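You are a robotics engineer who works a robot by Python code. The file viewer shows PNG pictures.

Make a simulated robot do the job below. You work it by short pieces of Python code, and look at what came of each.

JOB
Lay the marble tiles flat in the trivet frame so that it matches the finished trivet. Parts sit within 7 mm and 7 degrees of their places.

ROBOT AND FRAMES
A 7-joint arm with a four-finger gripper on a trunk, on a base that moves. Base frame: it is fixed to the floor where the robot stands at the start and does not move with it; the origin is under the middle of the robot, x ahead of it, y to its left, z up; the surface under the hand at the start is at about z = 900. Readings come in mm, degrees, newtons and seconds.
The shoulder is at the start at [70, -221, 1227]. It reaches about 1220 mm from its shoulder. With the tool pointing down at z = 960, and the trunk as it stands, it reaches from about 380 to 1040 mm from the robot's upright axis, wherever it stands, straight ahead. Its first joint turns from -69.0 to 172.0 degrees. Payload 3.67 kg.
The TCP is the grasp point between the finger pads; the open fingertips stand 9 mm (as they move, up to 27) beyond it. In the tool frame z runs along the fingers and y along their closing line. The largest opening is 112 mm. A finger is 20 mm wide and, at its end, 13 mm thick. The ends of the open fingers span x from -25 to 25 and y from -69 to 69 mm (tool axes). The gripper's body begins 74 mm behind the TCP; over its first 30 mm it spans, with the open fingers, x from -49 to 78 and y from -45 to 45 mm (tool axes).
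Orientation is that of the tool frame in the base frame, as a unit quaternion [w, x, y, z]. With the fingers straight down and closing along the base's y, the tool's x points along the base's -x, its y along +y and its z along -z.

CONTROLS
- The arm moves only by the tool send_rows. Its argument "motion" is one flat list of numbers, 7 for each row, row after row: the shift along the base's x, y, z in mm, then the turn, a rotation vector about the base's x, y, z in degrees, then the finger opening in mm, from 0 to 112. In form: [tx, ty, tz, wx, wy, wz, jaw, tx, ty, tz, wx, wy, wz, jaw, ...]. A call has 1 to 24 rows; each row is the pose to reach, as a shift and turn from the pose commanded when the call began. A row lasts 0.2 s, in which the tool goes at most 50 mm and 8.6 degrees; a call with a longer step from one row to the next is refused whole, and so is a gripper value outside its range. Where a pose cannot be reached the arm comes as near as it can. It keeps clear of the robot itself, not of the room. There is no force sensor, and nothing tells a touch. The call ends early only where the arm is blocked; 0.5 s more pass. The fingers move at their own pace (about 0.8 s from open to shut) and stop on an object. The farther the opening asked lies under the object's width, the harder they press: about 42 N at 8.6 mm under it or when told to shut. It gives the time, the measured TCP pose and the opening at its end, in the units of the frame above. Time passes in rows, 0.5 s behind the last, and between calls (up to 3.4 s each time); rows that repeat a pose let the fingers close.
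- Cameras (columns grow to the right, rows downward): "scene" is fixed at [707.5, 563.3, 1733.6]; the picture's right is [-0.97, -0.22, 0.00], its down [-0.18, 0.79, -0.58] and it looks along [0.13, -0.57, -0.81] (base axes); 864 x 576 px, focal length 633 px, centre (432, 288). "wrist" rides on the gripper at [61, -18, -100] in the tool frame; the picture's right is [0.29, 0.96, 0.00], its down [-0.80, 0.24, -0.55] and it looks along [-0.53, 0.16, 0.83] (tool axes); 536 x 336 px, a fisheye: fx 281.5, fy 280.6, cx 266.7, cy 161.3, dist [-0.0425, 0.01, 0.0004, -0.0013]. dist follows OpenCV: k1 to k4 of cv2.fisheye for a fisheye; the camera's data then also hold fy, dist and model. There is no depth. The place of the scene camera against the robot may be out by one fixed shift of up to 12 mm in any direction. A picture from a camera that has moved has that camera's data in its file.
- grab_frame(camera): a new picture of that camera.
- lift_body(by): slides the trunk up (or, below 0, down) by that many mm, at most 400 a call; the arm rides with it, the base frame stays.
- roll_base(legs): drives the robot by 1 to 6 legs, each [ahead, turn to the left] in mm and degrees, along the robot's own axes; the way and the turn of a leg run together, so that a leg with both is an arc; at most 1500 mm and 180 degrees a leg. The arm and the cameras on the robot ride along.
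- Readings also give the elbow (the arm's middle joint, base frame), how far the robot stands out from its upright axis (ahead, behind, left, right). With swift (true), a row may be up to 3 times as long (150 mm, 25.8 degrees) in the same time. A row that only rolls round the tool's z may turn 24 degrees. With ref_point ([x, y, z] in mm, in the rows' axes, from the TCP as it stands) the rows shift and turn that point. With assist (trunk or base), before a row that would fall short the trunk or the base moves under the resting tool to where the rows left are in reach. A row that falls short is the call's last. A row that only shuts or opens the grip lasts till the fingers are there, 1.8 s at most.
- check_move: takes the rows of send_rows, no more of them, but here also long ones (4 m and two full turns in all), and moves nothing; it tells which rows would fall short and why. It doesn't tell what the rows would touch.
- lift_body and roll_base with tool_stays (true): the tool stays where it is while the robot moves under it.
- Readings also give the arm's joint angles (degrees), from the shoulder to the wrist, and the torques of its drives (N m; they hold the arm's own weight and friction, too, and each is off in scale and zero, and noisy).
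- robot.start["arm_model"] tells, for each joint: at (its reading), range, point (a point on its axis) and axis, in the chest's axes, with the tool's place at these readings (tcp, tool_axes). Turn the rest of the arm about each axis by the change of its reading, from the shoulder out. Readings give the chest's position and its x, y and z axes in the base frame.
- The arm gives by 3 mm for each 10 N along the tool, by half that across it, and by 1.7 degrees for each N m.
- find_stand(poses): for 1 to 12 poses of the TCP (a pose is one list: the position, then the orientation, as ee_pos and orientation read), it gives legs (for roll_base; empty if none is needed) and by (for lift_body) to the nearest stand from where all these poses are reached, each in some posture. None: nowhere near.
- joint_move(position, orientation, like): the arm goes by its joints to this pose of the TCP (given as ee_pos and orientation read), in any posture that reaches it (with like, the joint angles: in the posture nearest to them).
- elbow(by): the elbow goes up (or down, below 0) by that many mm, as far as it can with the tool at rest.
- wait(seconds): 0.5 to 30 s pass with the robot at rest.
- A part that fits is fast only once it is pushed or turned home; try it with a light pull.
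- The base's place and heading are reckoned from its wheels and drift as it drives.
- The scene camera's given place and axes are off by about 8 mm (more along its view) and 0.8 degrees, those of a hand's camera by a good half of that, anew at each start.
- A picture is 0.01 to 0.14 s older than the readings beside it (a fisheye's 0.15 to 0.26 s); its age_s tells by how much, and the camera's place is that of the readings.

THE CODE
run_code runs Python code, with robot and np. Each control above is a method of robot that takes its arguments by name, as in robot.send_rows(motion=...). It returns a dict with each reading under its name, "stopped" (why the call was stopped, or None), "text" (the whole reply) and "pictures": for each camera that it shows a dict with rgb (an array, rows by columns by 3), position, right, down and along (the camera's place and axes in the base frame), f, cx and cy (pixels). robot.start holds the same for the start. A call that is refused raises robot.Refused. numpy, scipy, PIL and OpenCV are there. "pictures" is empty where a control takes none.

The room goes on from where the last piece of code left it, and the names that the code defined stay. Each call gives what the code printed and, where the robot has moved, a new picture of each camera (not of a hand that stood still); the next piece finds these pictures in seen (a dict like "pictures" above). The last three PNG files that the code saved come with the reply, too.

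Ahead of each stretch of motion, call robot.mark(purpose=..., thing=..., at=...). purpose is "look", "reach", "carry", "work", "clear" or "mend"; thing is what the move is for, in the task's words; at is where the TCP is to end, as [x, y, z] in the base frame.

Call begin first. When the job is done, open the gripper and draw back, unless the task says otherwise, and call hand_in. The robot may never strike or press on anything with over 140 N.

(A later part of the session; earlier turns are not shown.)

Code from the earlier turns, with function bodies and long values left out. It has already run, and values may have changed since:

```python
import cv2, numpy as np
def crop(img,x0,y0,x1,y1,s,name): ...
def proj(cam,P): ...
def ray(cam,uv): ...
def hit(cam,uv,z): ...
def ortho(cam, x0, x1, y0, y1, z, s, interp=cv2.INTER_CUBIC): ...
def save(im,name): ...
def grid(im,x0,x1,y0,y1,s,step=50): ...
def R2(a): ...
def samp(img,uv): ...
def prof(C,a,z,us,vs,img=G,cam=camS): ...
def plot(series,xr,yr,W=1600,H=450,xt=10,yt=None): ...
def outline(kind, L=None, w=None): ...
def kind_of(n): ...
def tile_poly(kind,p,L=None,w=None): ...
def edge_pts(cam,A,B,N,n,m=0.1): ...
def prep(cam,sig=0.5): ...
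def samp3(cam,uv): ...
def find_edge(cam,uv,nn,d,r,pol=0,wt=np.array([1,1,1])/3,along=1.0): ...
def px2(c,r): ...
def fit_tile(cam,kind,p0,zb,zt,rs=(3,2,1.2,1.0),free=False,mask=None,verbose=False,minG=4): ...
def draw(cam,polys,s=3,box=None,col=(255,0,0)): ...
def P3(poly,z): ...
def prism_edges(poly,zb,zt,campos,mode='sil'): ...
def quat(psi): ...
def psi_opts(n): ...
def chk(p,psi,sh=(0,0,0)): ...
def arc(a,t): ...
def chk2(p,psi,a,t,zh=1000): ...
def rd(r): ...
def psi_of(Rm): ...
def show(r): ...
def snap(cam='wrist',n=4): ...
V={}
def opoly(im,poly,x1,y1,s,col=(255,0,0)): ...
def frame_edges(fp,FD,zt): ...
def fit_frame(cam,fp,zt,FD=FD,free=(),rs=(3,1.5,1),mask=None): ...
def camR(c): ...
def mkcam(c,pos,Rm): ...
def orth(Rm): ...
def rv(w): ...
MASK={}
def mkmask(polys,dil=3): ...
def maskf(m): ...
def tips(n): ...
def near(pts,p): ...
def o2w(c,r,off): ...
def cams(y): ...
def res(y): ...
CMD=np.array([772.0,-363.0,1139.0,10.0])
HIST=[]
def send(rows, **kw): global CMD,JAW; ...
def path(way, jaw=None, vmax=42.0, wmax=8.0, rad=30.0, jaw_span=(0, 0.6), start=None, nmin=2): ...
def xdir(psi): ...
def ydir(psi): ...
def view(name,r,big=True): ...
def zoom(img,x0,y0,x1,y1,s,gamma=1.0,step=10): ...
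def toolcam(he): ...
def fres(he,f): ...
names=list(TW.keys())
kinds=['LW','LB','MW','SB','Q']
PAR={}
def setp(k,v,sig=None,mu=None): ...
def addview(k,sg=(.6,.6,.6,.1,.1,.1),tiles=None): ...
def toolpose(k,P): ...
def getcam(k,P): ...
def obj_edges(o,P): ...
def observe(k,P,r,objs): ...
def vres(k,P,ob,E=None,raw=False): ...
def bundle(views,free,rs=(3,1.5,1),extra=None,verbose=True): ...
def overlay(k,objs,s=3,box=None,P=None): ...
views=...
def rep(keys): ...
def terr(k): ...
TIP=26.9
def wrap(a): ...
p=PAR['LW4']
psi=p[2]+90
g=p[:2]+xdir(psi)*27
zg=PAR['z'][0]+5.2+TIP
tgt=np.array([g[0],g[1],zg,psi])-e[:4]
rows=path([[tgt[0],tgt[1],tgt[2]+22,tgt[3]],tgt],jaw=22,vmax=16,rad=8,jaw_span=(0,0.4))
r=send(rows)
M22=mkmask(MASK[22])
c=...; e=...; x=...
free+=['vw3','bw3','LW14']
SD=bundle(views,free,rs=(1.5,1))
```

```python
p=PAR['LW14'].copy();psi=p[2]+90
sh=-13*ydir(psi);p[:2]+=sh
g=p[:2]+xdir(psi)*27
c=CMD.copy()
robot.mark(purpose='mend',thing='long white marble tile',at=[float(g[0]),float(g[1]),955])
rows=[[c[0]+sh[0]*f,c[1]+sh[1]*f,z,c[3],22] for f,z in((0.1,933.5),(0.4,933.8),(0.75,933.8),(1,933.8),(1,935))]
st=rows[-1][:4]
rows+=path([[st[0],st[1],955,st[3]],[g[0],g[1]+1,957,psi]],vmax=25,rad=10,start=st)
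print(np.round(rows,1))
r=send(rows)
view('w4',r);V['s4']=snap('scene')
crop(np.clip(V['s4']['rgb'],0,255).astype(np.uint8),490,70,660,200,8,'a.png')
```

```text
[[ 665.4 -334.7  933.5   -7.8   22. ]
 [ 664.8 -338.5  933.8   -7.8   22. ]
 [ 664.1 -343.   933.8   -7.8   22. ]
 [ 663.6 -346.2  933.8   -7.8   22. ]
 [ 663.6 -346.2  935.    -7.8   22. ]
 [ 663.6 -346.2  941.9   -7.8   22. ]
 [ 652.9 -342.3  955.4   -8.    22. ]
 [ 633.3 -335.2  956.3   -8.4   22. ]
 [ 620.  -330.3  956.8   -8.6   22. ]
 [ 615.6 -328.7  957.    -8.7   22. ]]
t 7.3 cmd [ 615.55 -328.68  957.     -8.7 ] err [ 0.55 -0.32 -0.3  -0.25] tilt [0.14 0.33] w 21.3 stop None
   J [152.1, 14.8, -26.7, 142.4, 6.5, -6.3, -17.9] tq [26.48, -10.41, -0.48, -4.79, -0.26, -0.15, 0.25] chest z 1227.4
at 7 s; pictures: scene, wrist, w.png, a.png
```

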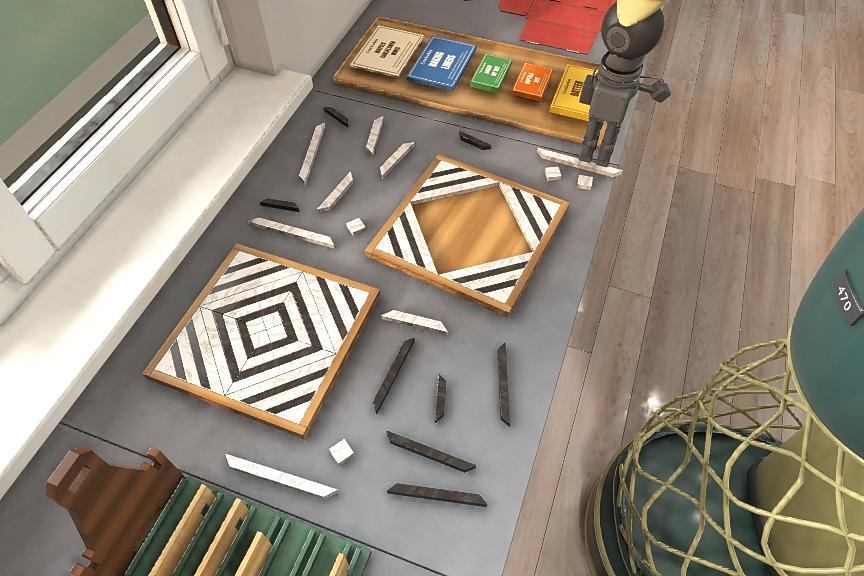

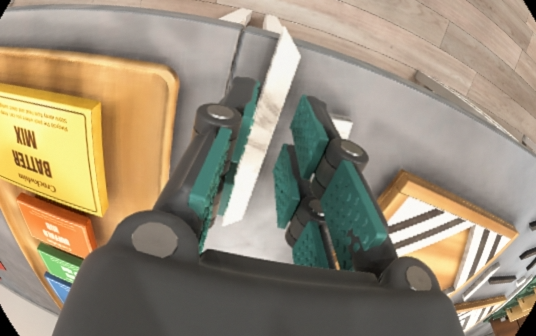

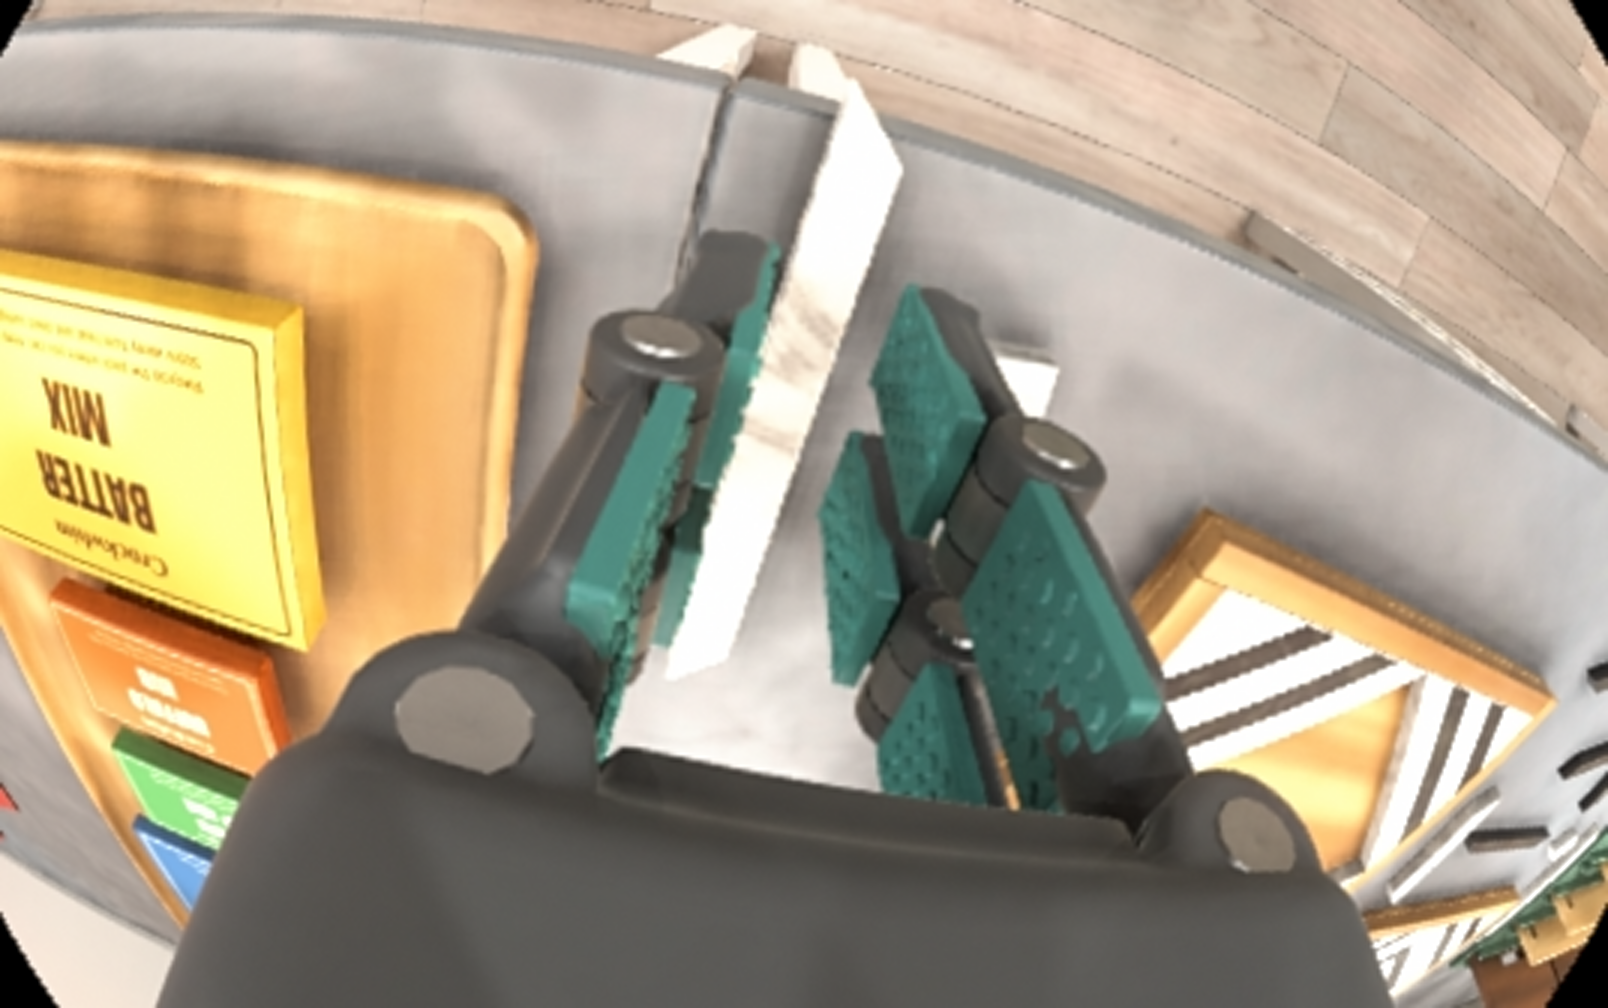

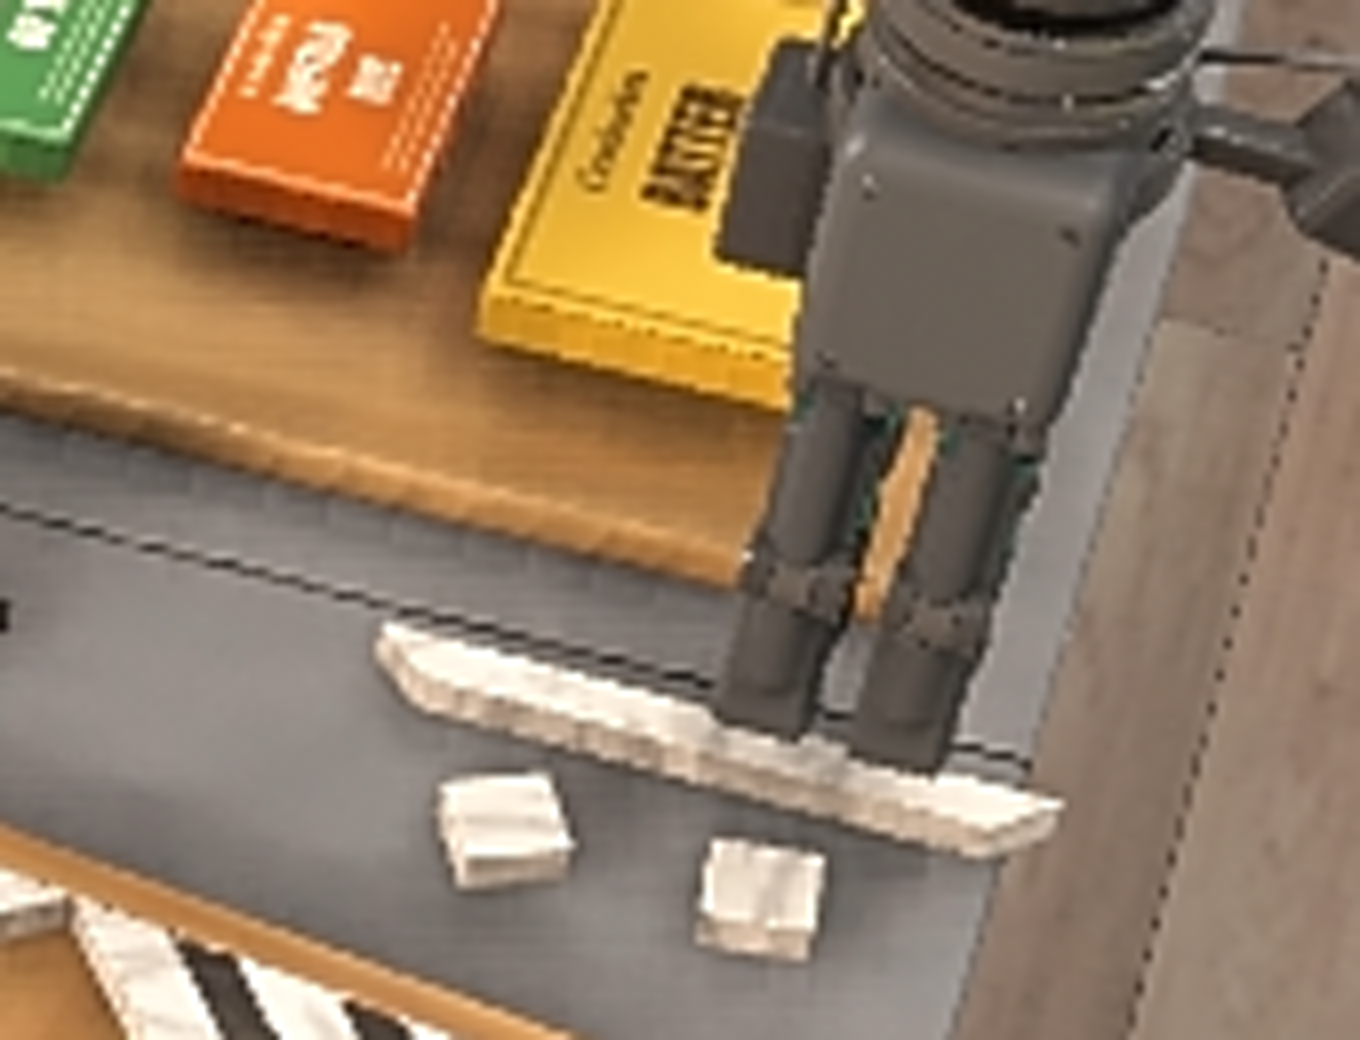

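```python
V['w4']['mask']=M22;addview('w4',(.5,)*3+(.08,)*3)
setp('LW24',p,[30,30,10])
views['w4']=['F','LW24']
SD=bundle({'w4':views['w4']},['vw4','bw4','LW24'],rs=(6,3,1.5))
free+=['vw4','bw4','LW24']
SD=bundle(views,free,rs=(1.2,))
rep(['he','fg','sc','z','fp','fd','LW24']+['d'+k for k in kinds]+['vw1','vw2','vw3','vw4'])
for k in('w1','w2','w3','w4'): print(k,np.round(terr(k),2),toolpose(k,PAR)[0])
save(overlay('w4',['F','Q4','LW24','Q3']),'a.png')
p=PAR['LW24'];psi=p[2]+90;g=p[:2]+xdir(psi)*27
for n in('Q3','Q4'): print(n,np.round((tile_poly('Q',PAR[n],24,24)-g)@np.stack([xdir(psi),ydir(psi)],1),1).tolist())
```

```text
w4 F:256/0.16 LW24:118/0.29
s F:504/0.19 LW1:122/0.14 LW2:87/0.09 LW3:63/0.26 LW4:86/0.16 LB1:85/0.12 LB2:98/0.09 LB3:104/0.12 LB4:84/0.24 MW1:70/0.09 MW2:53/0.09 MW3:39/0.23 MW4:48/0.10 SB1:46/0.18 SB2:40/0.12 SB3:32/0.10 SB4:37/0.14 Q1:34/0.21 Q2:18/0.17 Q3:16/0.17 Q4:20/0.19
w0 LW4:98/0.13 Q3:26/0.16 Q4:15/0.18 SB4:32/0.12
w1 F:424/0.25 LW4:69/0.40 Q3:36/0.13 SB4:56/0.12 MW2:5/0.36 MW3:61/0.17 MW4:60/0.13
w2 F:361/0.18 LW4:184/0.31 Q4:69/0.17
w3 F:386/0.20 Q4:84/0.24 LW14:89/0.49
w4 F:256/0.15 LW24:118/0.25
he [ 3.92 -1.74 -5.35 -0.01 -0.02 -0.03] +- [0.26 0.19 0.61 0.05 0.06 0.07]
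fg [14.94 19.96  9.11 26.65 -0.03] +- [0.08 0.14 0.49 0.58 0.15]
sc [  3.99  -5.82 -22.08   0.31   0.11  -0.11] +- [1.84 2.4  2.01 0.08 0.06 0.09]
z [897.15   9.8   18.01] +- [0.87 0.28 0.31]
fp [ 803.45 -129.93   29.72] +- [0.63 0.65 0.09]
fd [ 80.69  96.05 107.72 123.84 135.48] +- [0.22 0.24 0.27 0.3  0.33]
LW24 [ 641.89 -331.61  -98.97] +- [0.44 0.38 0.13]
dLW [159.62  14.12] +- [0.49 0.11]
dLB [130.07  11.98] +- [0.75 0.27]
dMW [104.77  14.87] +- [0.59 0.24]
dSB [71.85 11.56] +- [0.87 0.36]
dQ [23.8  24.12] +- [0.13 0.13]
vw1 [ 1.17  0.12 -0.29  0.07  0.02 -0.03] +- [0.35 0.32 0.38 0.06 0.06 0.05]
vw2 [ 0.2   0.07  0.03 -0.    0.07  0.02] +- [0.26 0.26 0.28 0.05 0.06 0.05]
vw3 [-1.34 -0.83  0.32 -0.08 -0.04 -0.05] +- [0.26 0.27 0.31 0.05 0.06 0.05]
vw4 [-0.08  0.8  -0.28  0.01 -0.01  0.07] +- [0.35 0.4  0.33 0.06 0.07 0.06]
w1 [ 1.38 -0.1   0.16 -0.08 -0.01  0.01] [ 773.37844669 -363.10485662 1139.15888337]
w2 [-0.37 -1.53 -1.48  0.01 -0.03  0.12] [ 665.86913213 -334.93505378  973.51725785]
w3 [ 0.71  0.11  5.06 -0.04  0.13  0.26] [ 666.26657583 -333.27082016  935.48081192]
w4 [ 0.13  0.33 -0.6  -0.16  0.1   0.27] [ 615.67960885 -328.34948588  956.4046919 ]
Q3 [[-78.9, 38.0], [-67.6, 59.2], [-46.4, 47.8], [-57.8, 26.7]]
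Q4 [[-17.8, 32.7], [-14.2, 56.5], [9.6, 52.9], [6.0, 29.1]]
at 7 s; pictures: a.png
```

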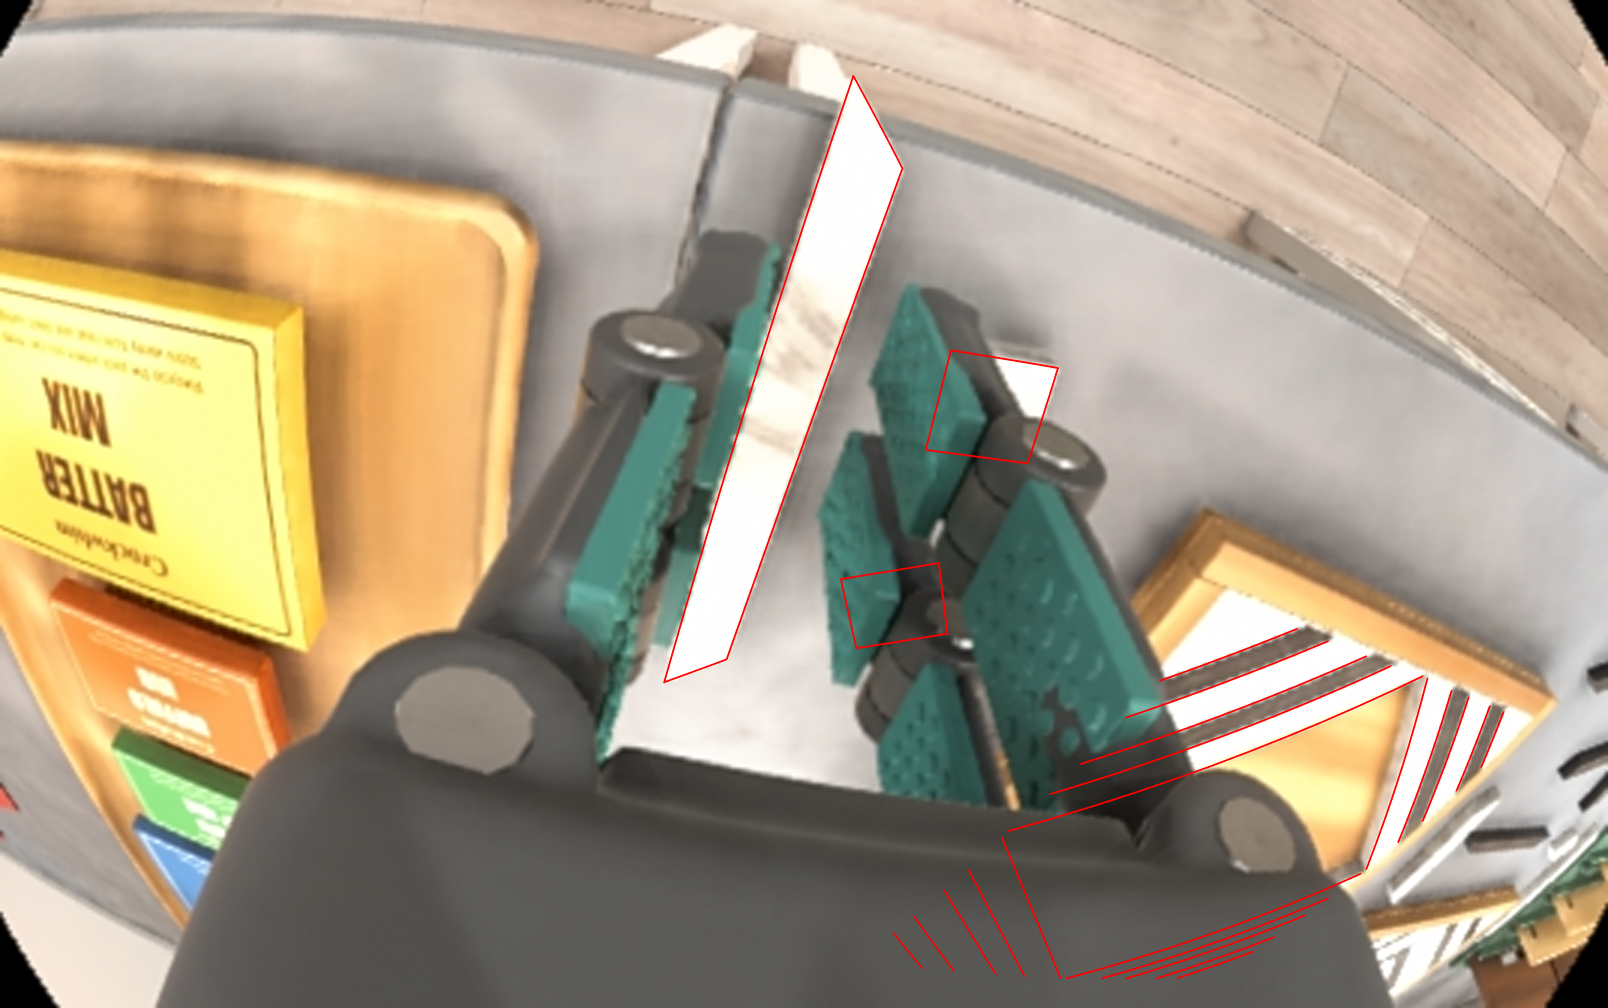

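```python
e=terr('w4');tgt=np.array([g[0],g[1],930.4,psi])-e[:4]
robot.mark(purpose='reach',thing='long white marble tile',at=[float(v) for v in tgt[:3]])
rows=path([tgt],vmax=12)
rows+=[list(tgt)+[22],list(tgt)+[10],list(tgt)+[10]]
print(np.round(rows,1))
r=send(rows)
view('w5',r);V['s5']=snap('scene')
crop(np.clip(V['s5']['rgb'],0,255).astype(np.uint8),510,100,660,200,9,'a.png')
```

```text
[[ 615.5 -328.5  953.1   -8.7   22. ]
 [ 615.3 -328.1  941.5   -8.8   22. ]
 [ 615.1 -327.8  933.6   -8.8   22. ]
 [ 615.1 -327.7  931.    -8.8   22. ]
 [ 615.1 -327.7  931.    -8.8   22. ]
 [ 615.1 -327.7  931.    -8.8   10. ]
 [ 615.1 -327.7  931.    -8.8   10. ]]
t 9.1 cmd [ 615.09 -327.73  931.     -8.81] err [ 1.81  0.23  0.4  -0.03] tilt [0.14 0.33] w 13.9 stop None
   J [148.5, 16.8, -25.3, 141.9, 6.5, -2.9, -17.8] tq [25.49, -10.99, -2.74, -3.06, -0.46, -0.02, 0.1] chest z 1227.4
at 9 s; pictures: scene, wrist, w.png, a.png
```

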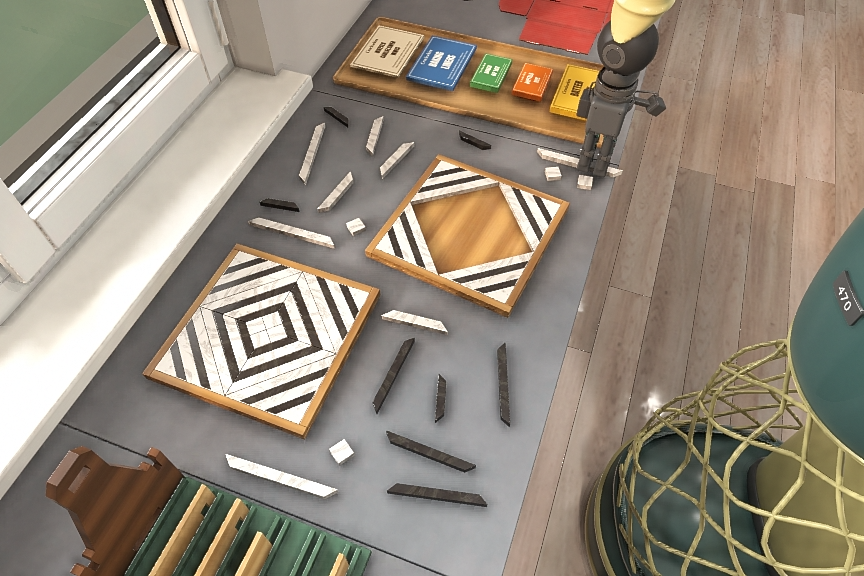

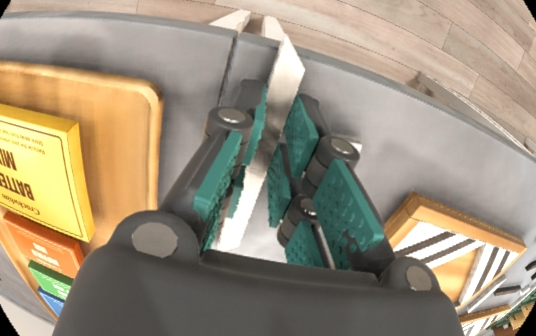

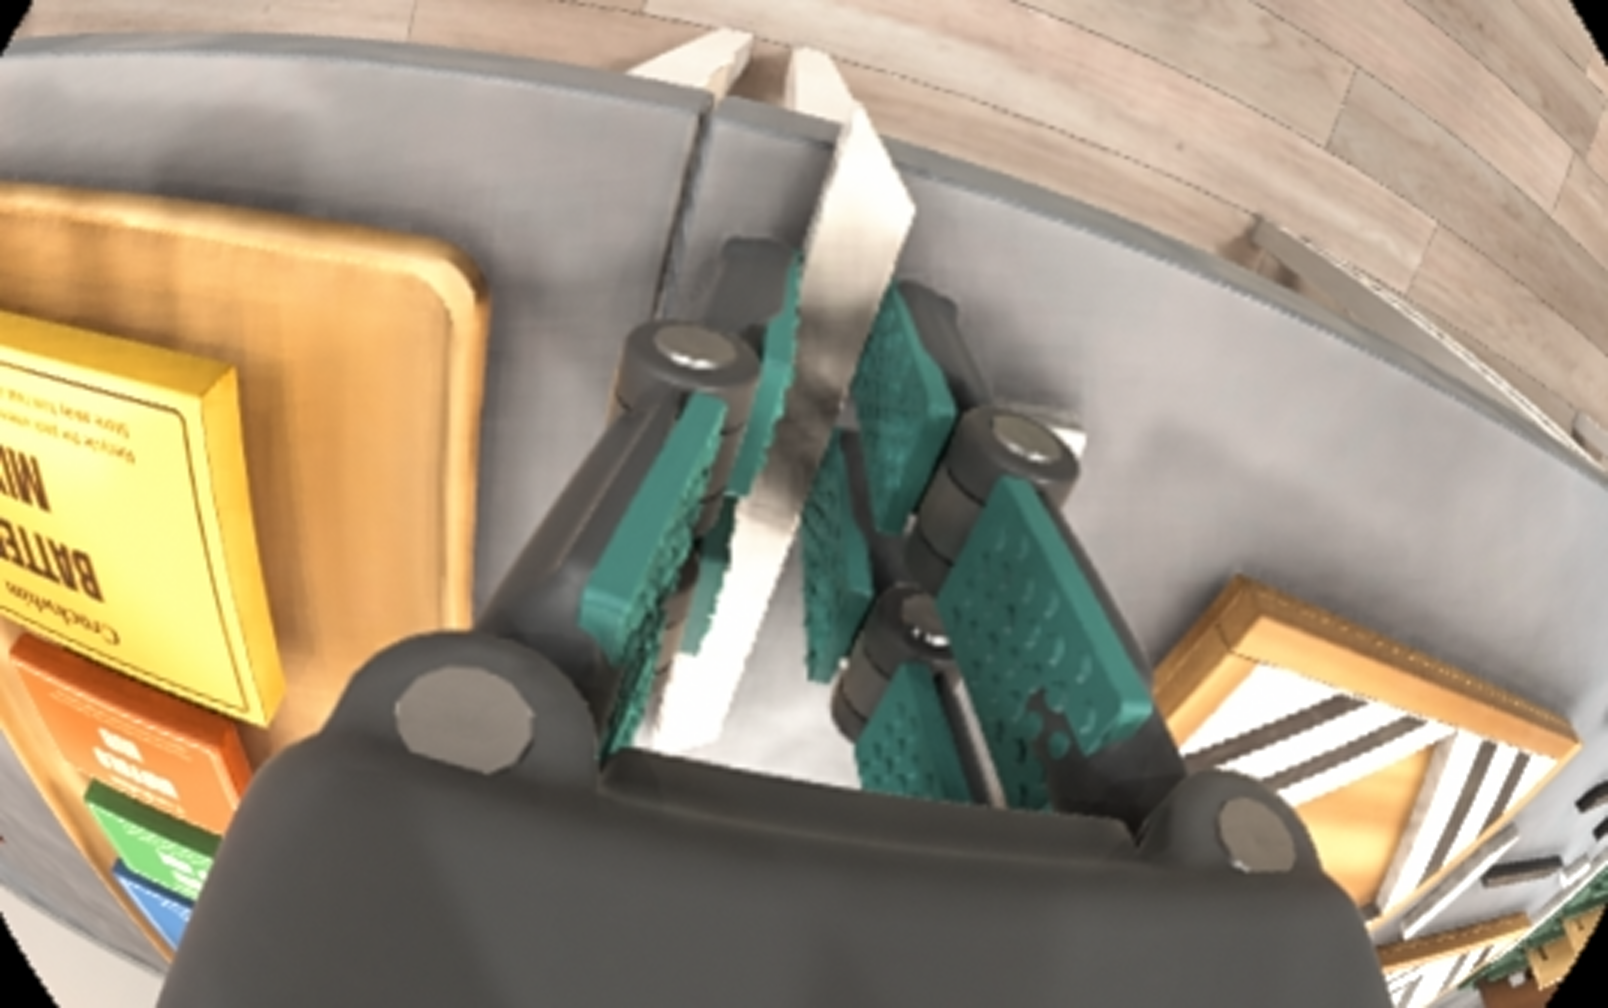

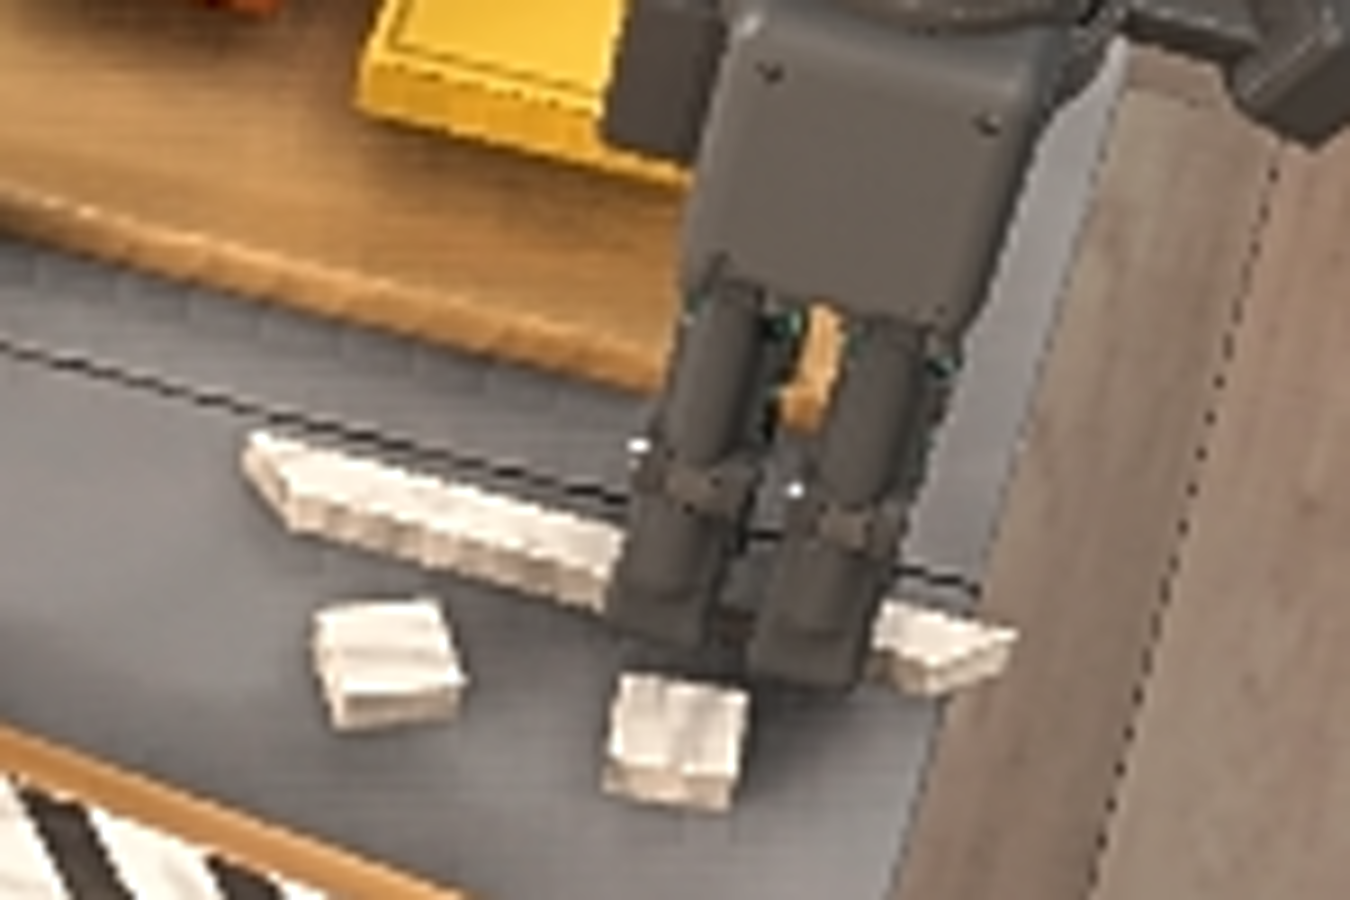

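```python
def slot(kind,side,e,P=PAR,v=0.,outer=None):
    fp=P['fp'];a=fp[2]+90*side;w=P['d'+kind][1];o=P['fd'][0] if outer is None else outer
    return np.r_[fp[:2]+R2(a)@np.array([o-e-w/2,v]),a]
t=slot('LW',-1,0.8);psi=t[2]+90;g=t[:2]+xdir(psi)*27
robot.mark(purpose='carry',thing='long white marble tile',at=[float(g[0]),float(g[1]),944])
r=send(path([CMD+[0,0,14,0]],vmax=12))
view('w6',r)
d=np.abs(V['w6']['rgb']-V['w5']['rgb']).mean(2)
save(np.hstack([zoom(V['w5']['rgb'],190,20,330,270,5),zoom(V['w6']['rgb'],190,20,330,270,5)]),'a.png')
```

```text
t 10.2 cmd [ 615.09 -327.73  945.     -8.81] err [ 0.81 -0.57 -2.1  -0.14] tilt [0.03 0.34] w 13.9 stop None
   J [150.2, 15.7, -25.9, 142.1, 6.5, -4.7, -17.6] tq [26.43, -10.33, -0.89, -3.54, -0.43, -0.15, 0.11] chest z 1227.4
at 10 s; pictures: scene, wrist, w.png, a.png
```

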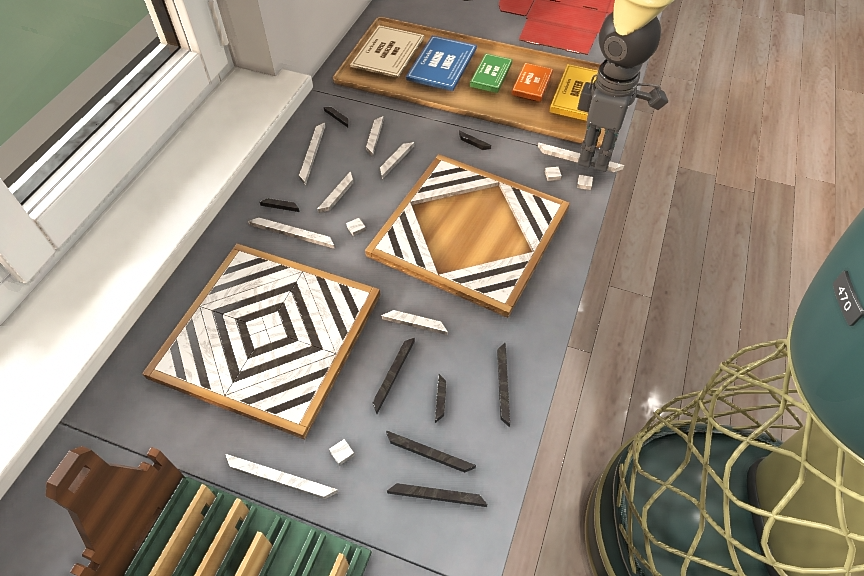

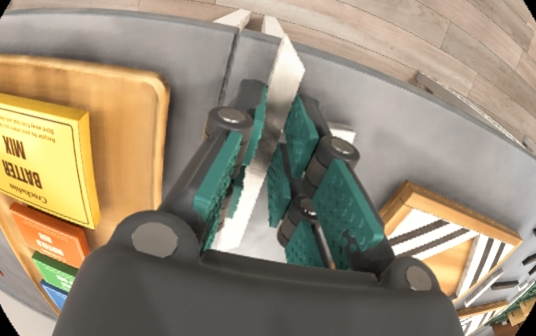

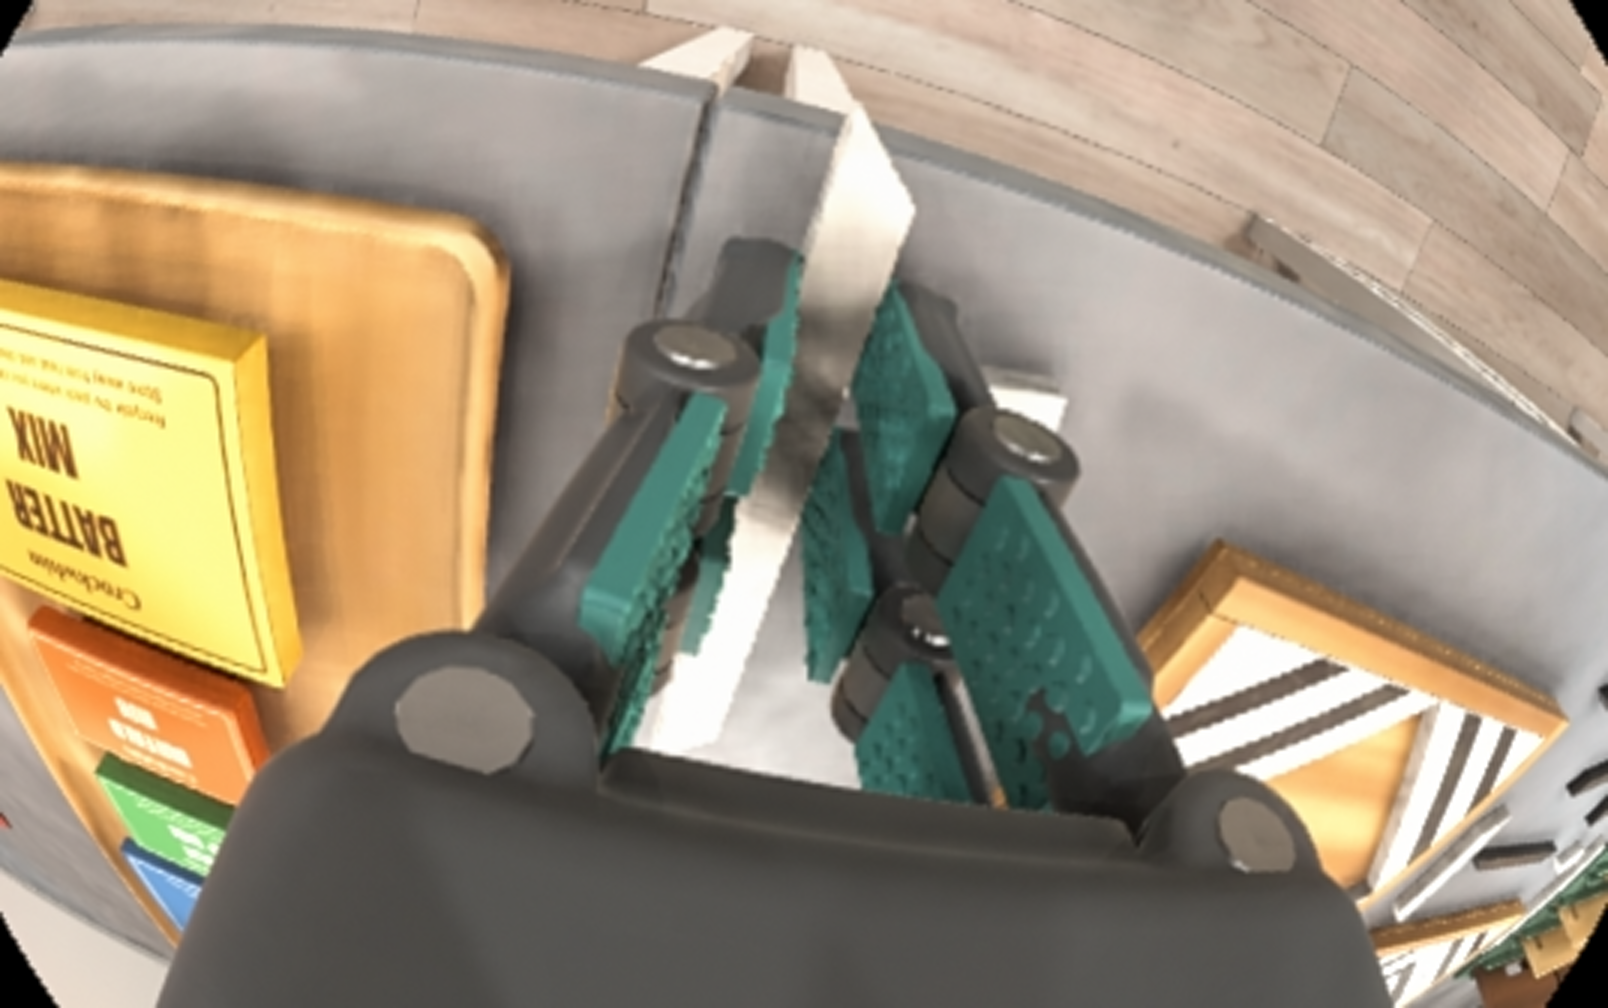

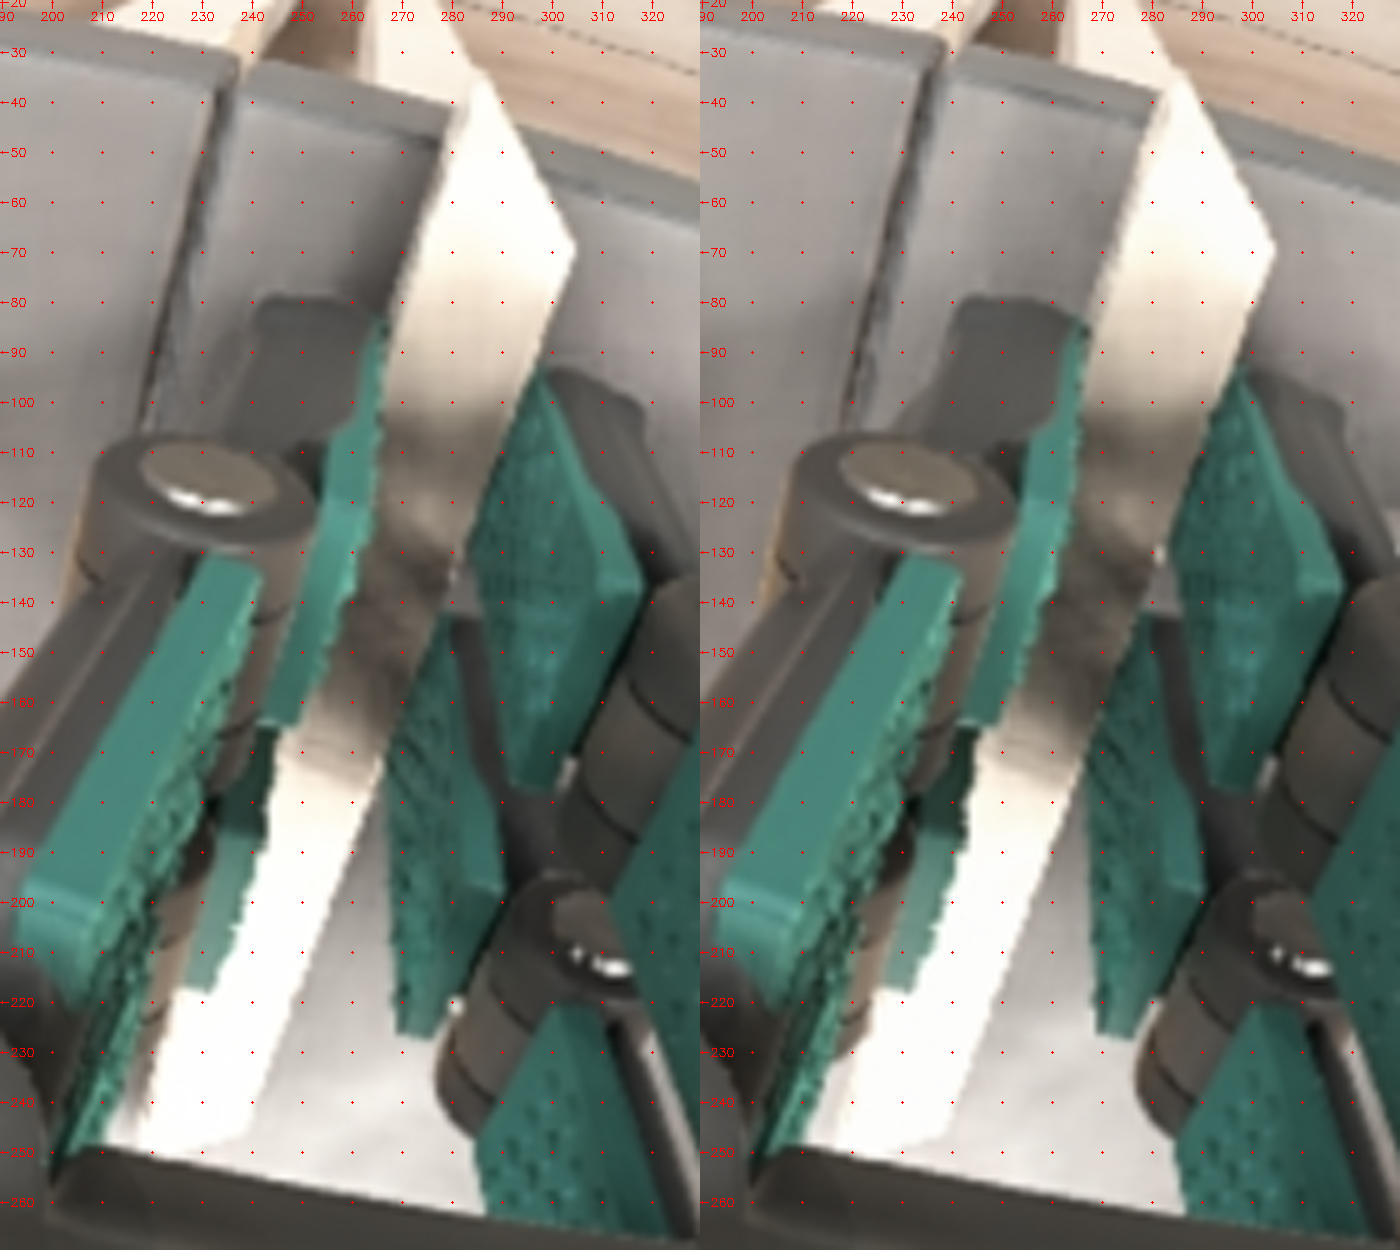

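```python
MASK[14]=[np.array([(150,1008),(250,770),(310,730),(350,665),(470,628),(610,420),(625,330),(700,315),(725,235),(803,245),(800,330),(780,420),(745,495),(728,590),(700,655),(675,658),(630,752),(858,785),(855,740),(832,720),(835,680),(808,682),(800,510),(835,425),(848,395),(890,278),(955,298),(985,400),(1050,415),(1085,455),(1070,505),(1190,768),(1265,775),(1315,830),(1330,870),(1400,960),(1420,1008)])/3.]
M14=mkmask(MASK[14],2)
for k in('w5','w6'): V[k]['mask']=M14;addview(k,(.5,)*3+(.08,)*3)
setp('LW34',PAR['LW24'],[30,30,10]);views['w5']=['F','LW34'];views['w6']=['F']
SD=bundle({k:views[k] for k in('w5','w6')},['vw5','bw5','vw6','bw6','LW34'],rs=(4,2,1.2))
def inhand(k,o):
    p,Rt=toolpose(k,PAR);t=PAR[o];c=Rt.T@(np.r_[t[:2],PAR['z'][0]+PAR['z'][1]]-p);n=Rt.T@np.r_[R2(t[2])[:,0],0]
    return c,np.degrees(np.arctan2(n[1],n[0]))
print(inhand('w5','LW34'),terr('w5'),terr('w6'),toolpose('w5',PAR)[0])
save(overlay('w5',['F','LW34'],5,(180,10,536,300)),'a.png')
t=slot('LW',-1,0.8);psi=t[2]+90;g=t[:2]+xdir(psi)*27
rows=path([[CMD[0],CMD[1],975,CMD[3]],[g[0],g[1],980,psi],[g[0],g[1],955.5,psi]],vmax=36,rad=22);print(np.round(rows,1))
r=send(rows)
view('w7',r);V['s7']=snap('scene')
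crop(np.clip(V['s7']['rgb'],0,255).astype(np.uint8),420,130,590,260,8,'b.png')
```

```text
w5 F:233/0.16 LW34:80/0.40
w6 F:251/0.13
(array([-27.73566579,  -0.01900561,  22.91549614]), np.float64(-89.82740410947272)) [ 0.21079457  0.44420257 -1.10919187  0.02157607 -0.00210818  0.28208182] [ 0.22555569  0.40242589 -1.72085808 -0.05437545 -0.01473149  0.32247512] [ 615.30496409 -327.28254425  929.88611624]
[[ 615.1 -327.7  956.2   -8.8   10. ]
 [ 633.4 -316.7  975.4   -5.3   10. ]
 [ 662.1 -299.4  976.2    0.2   10. ]
 [ 690.8 -282.1  976.9    5.7   10. ]
 [ 719.5 -264.8  977.6   11.2   10. ]
 [ 748.2 -247.5  978.3   16.7   10. ]
 [ 777.  -230.2  979.    22.2   10. ]
 [ 805.7 -212.9  978.9   27.7   10. ]
 [ 816.1 -206.6  963.1   29.7   10. ]
 [ 816.1 -206.6  955.5   29.7   10. ]]
t 12.5 cmd [ 816.1  -206.56  955.5    29.72] err [ 1.5  -0.94 -0.3   0.08] tilt [0. 0.] w 13.9 stop None
   J [141.8, 8.0, -8.0, 119.2, -3.5, -22.0, -27.8] tq [37.82, -4.01, 0.17, -10.05, -0.28, 0.1, 0.34] chest z 1226.9
at 12 s; pictures: scene, wrist, a.png, w.png, b.png
```

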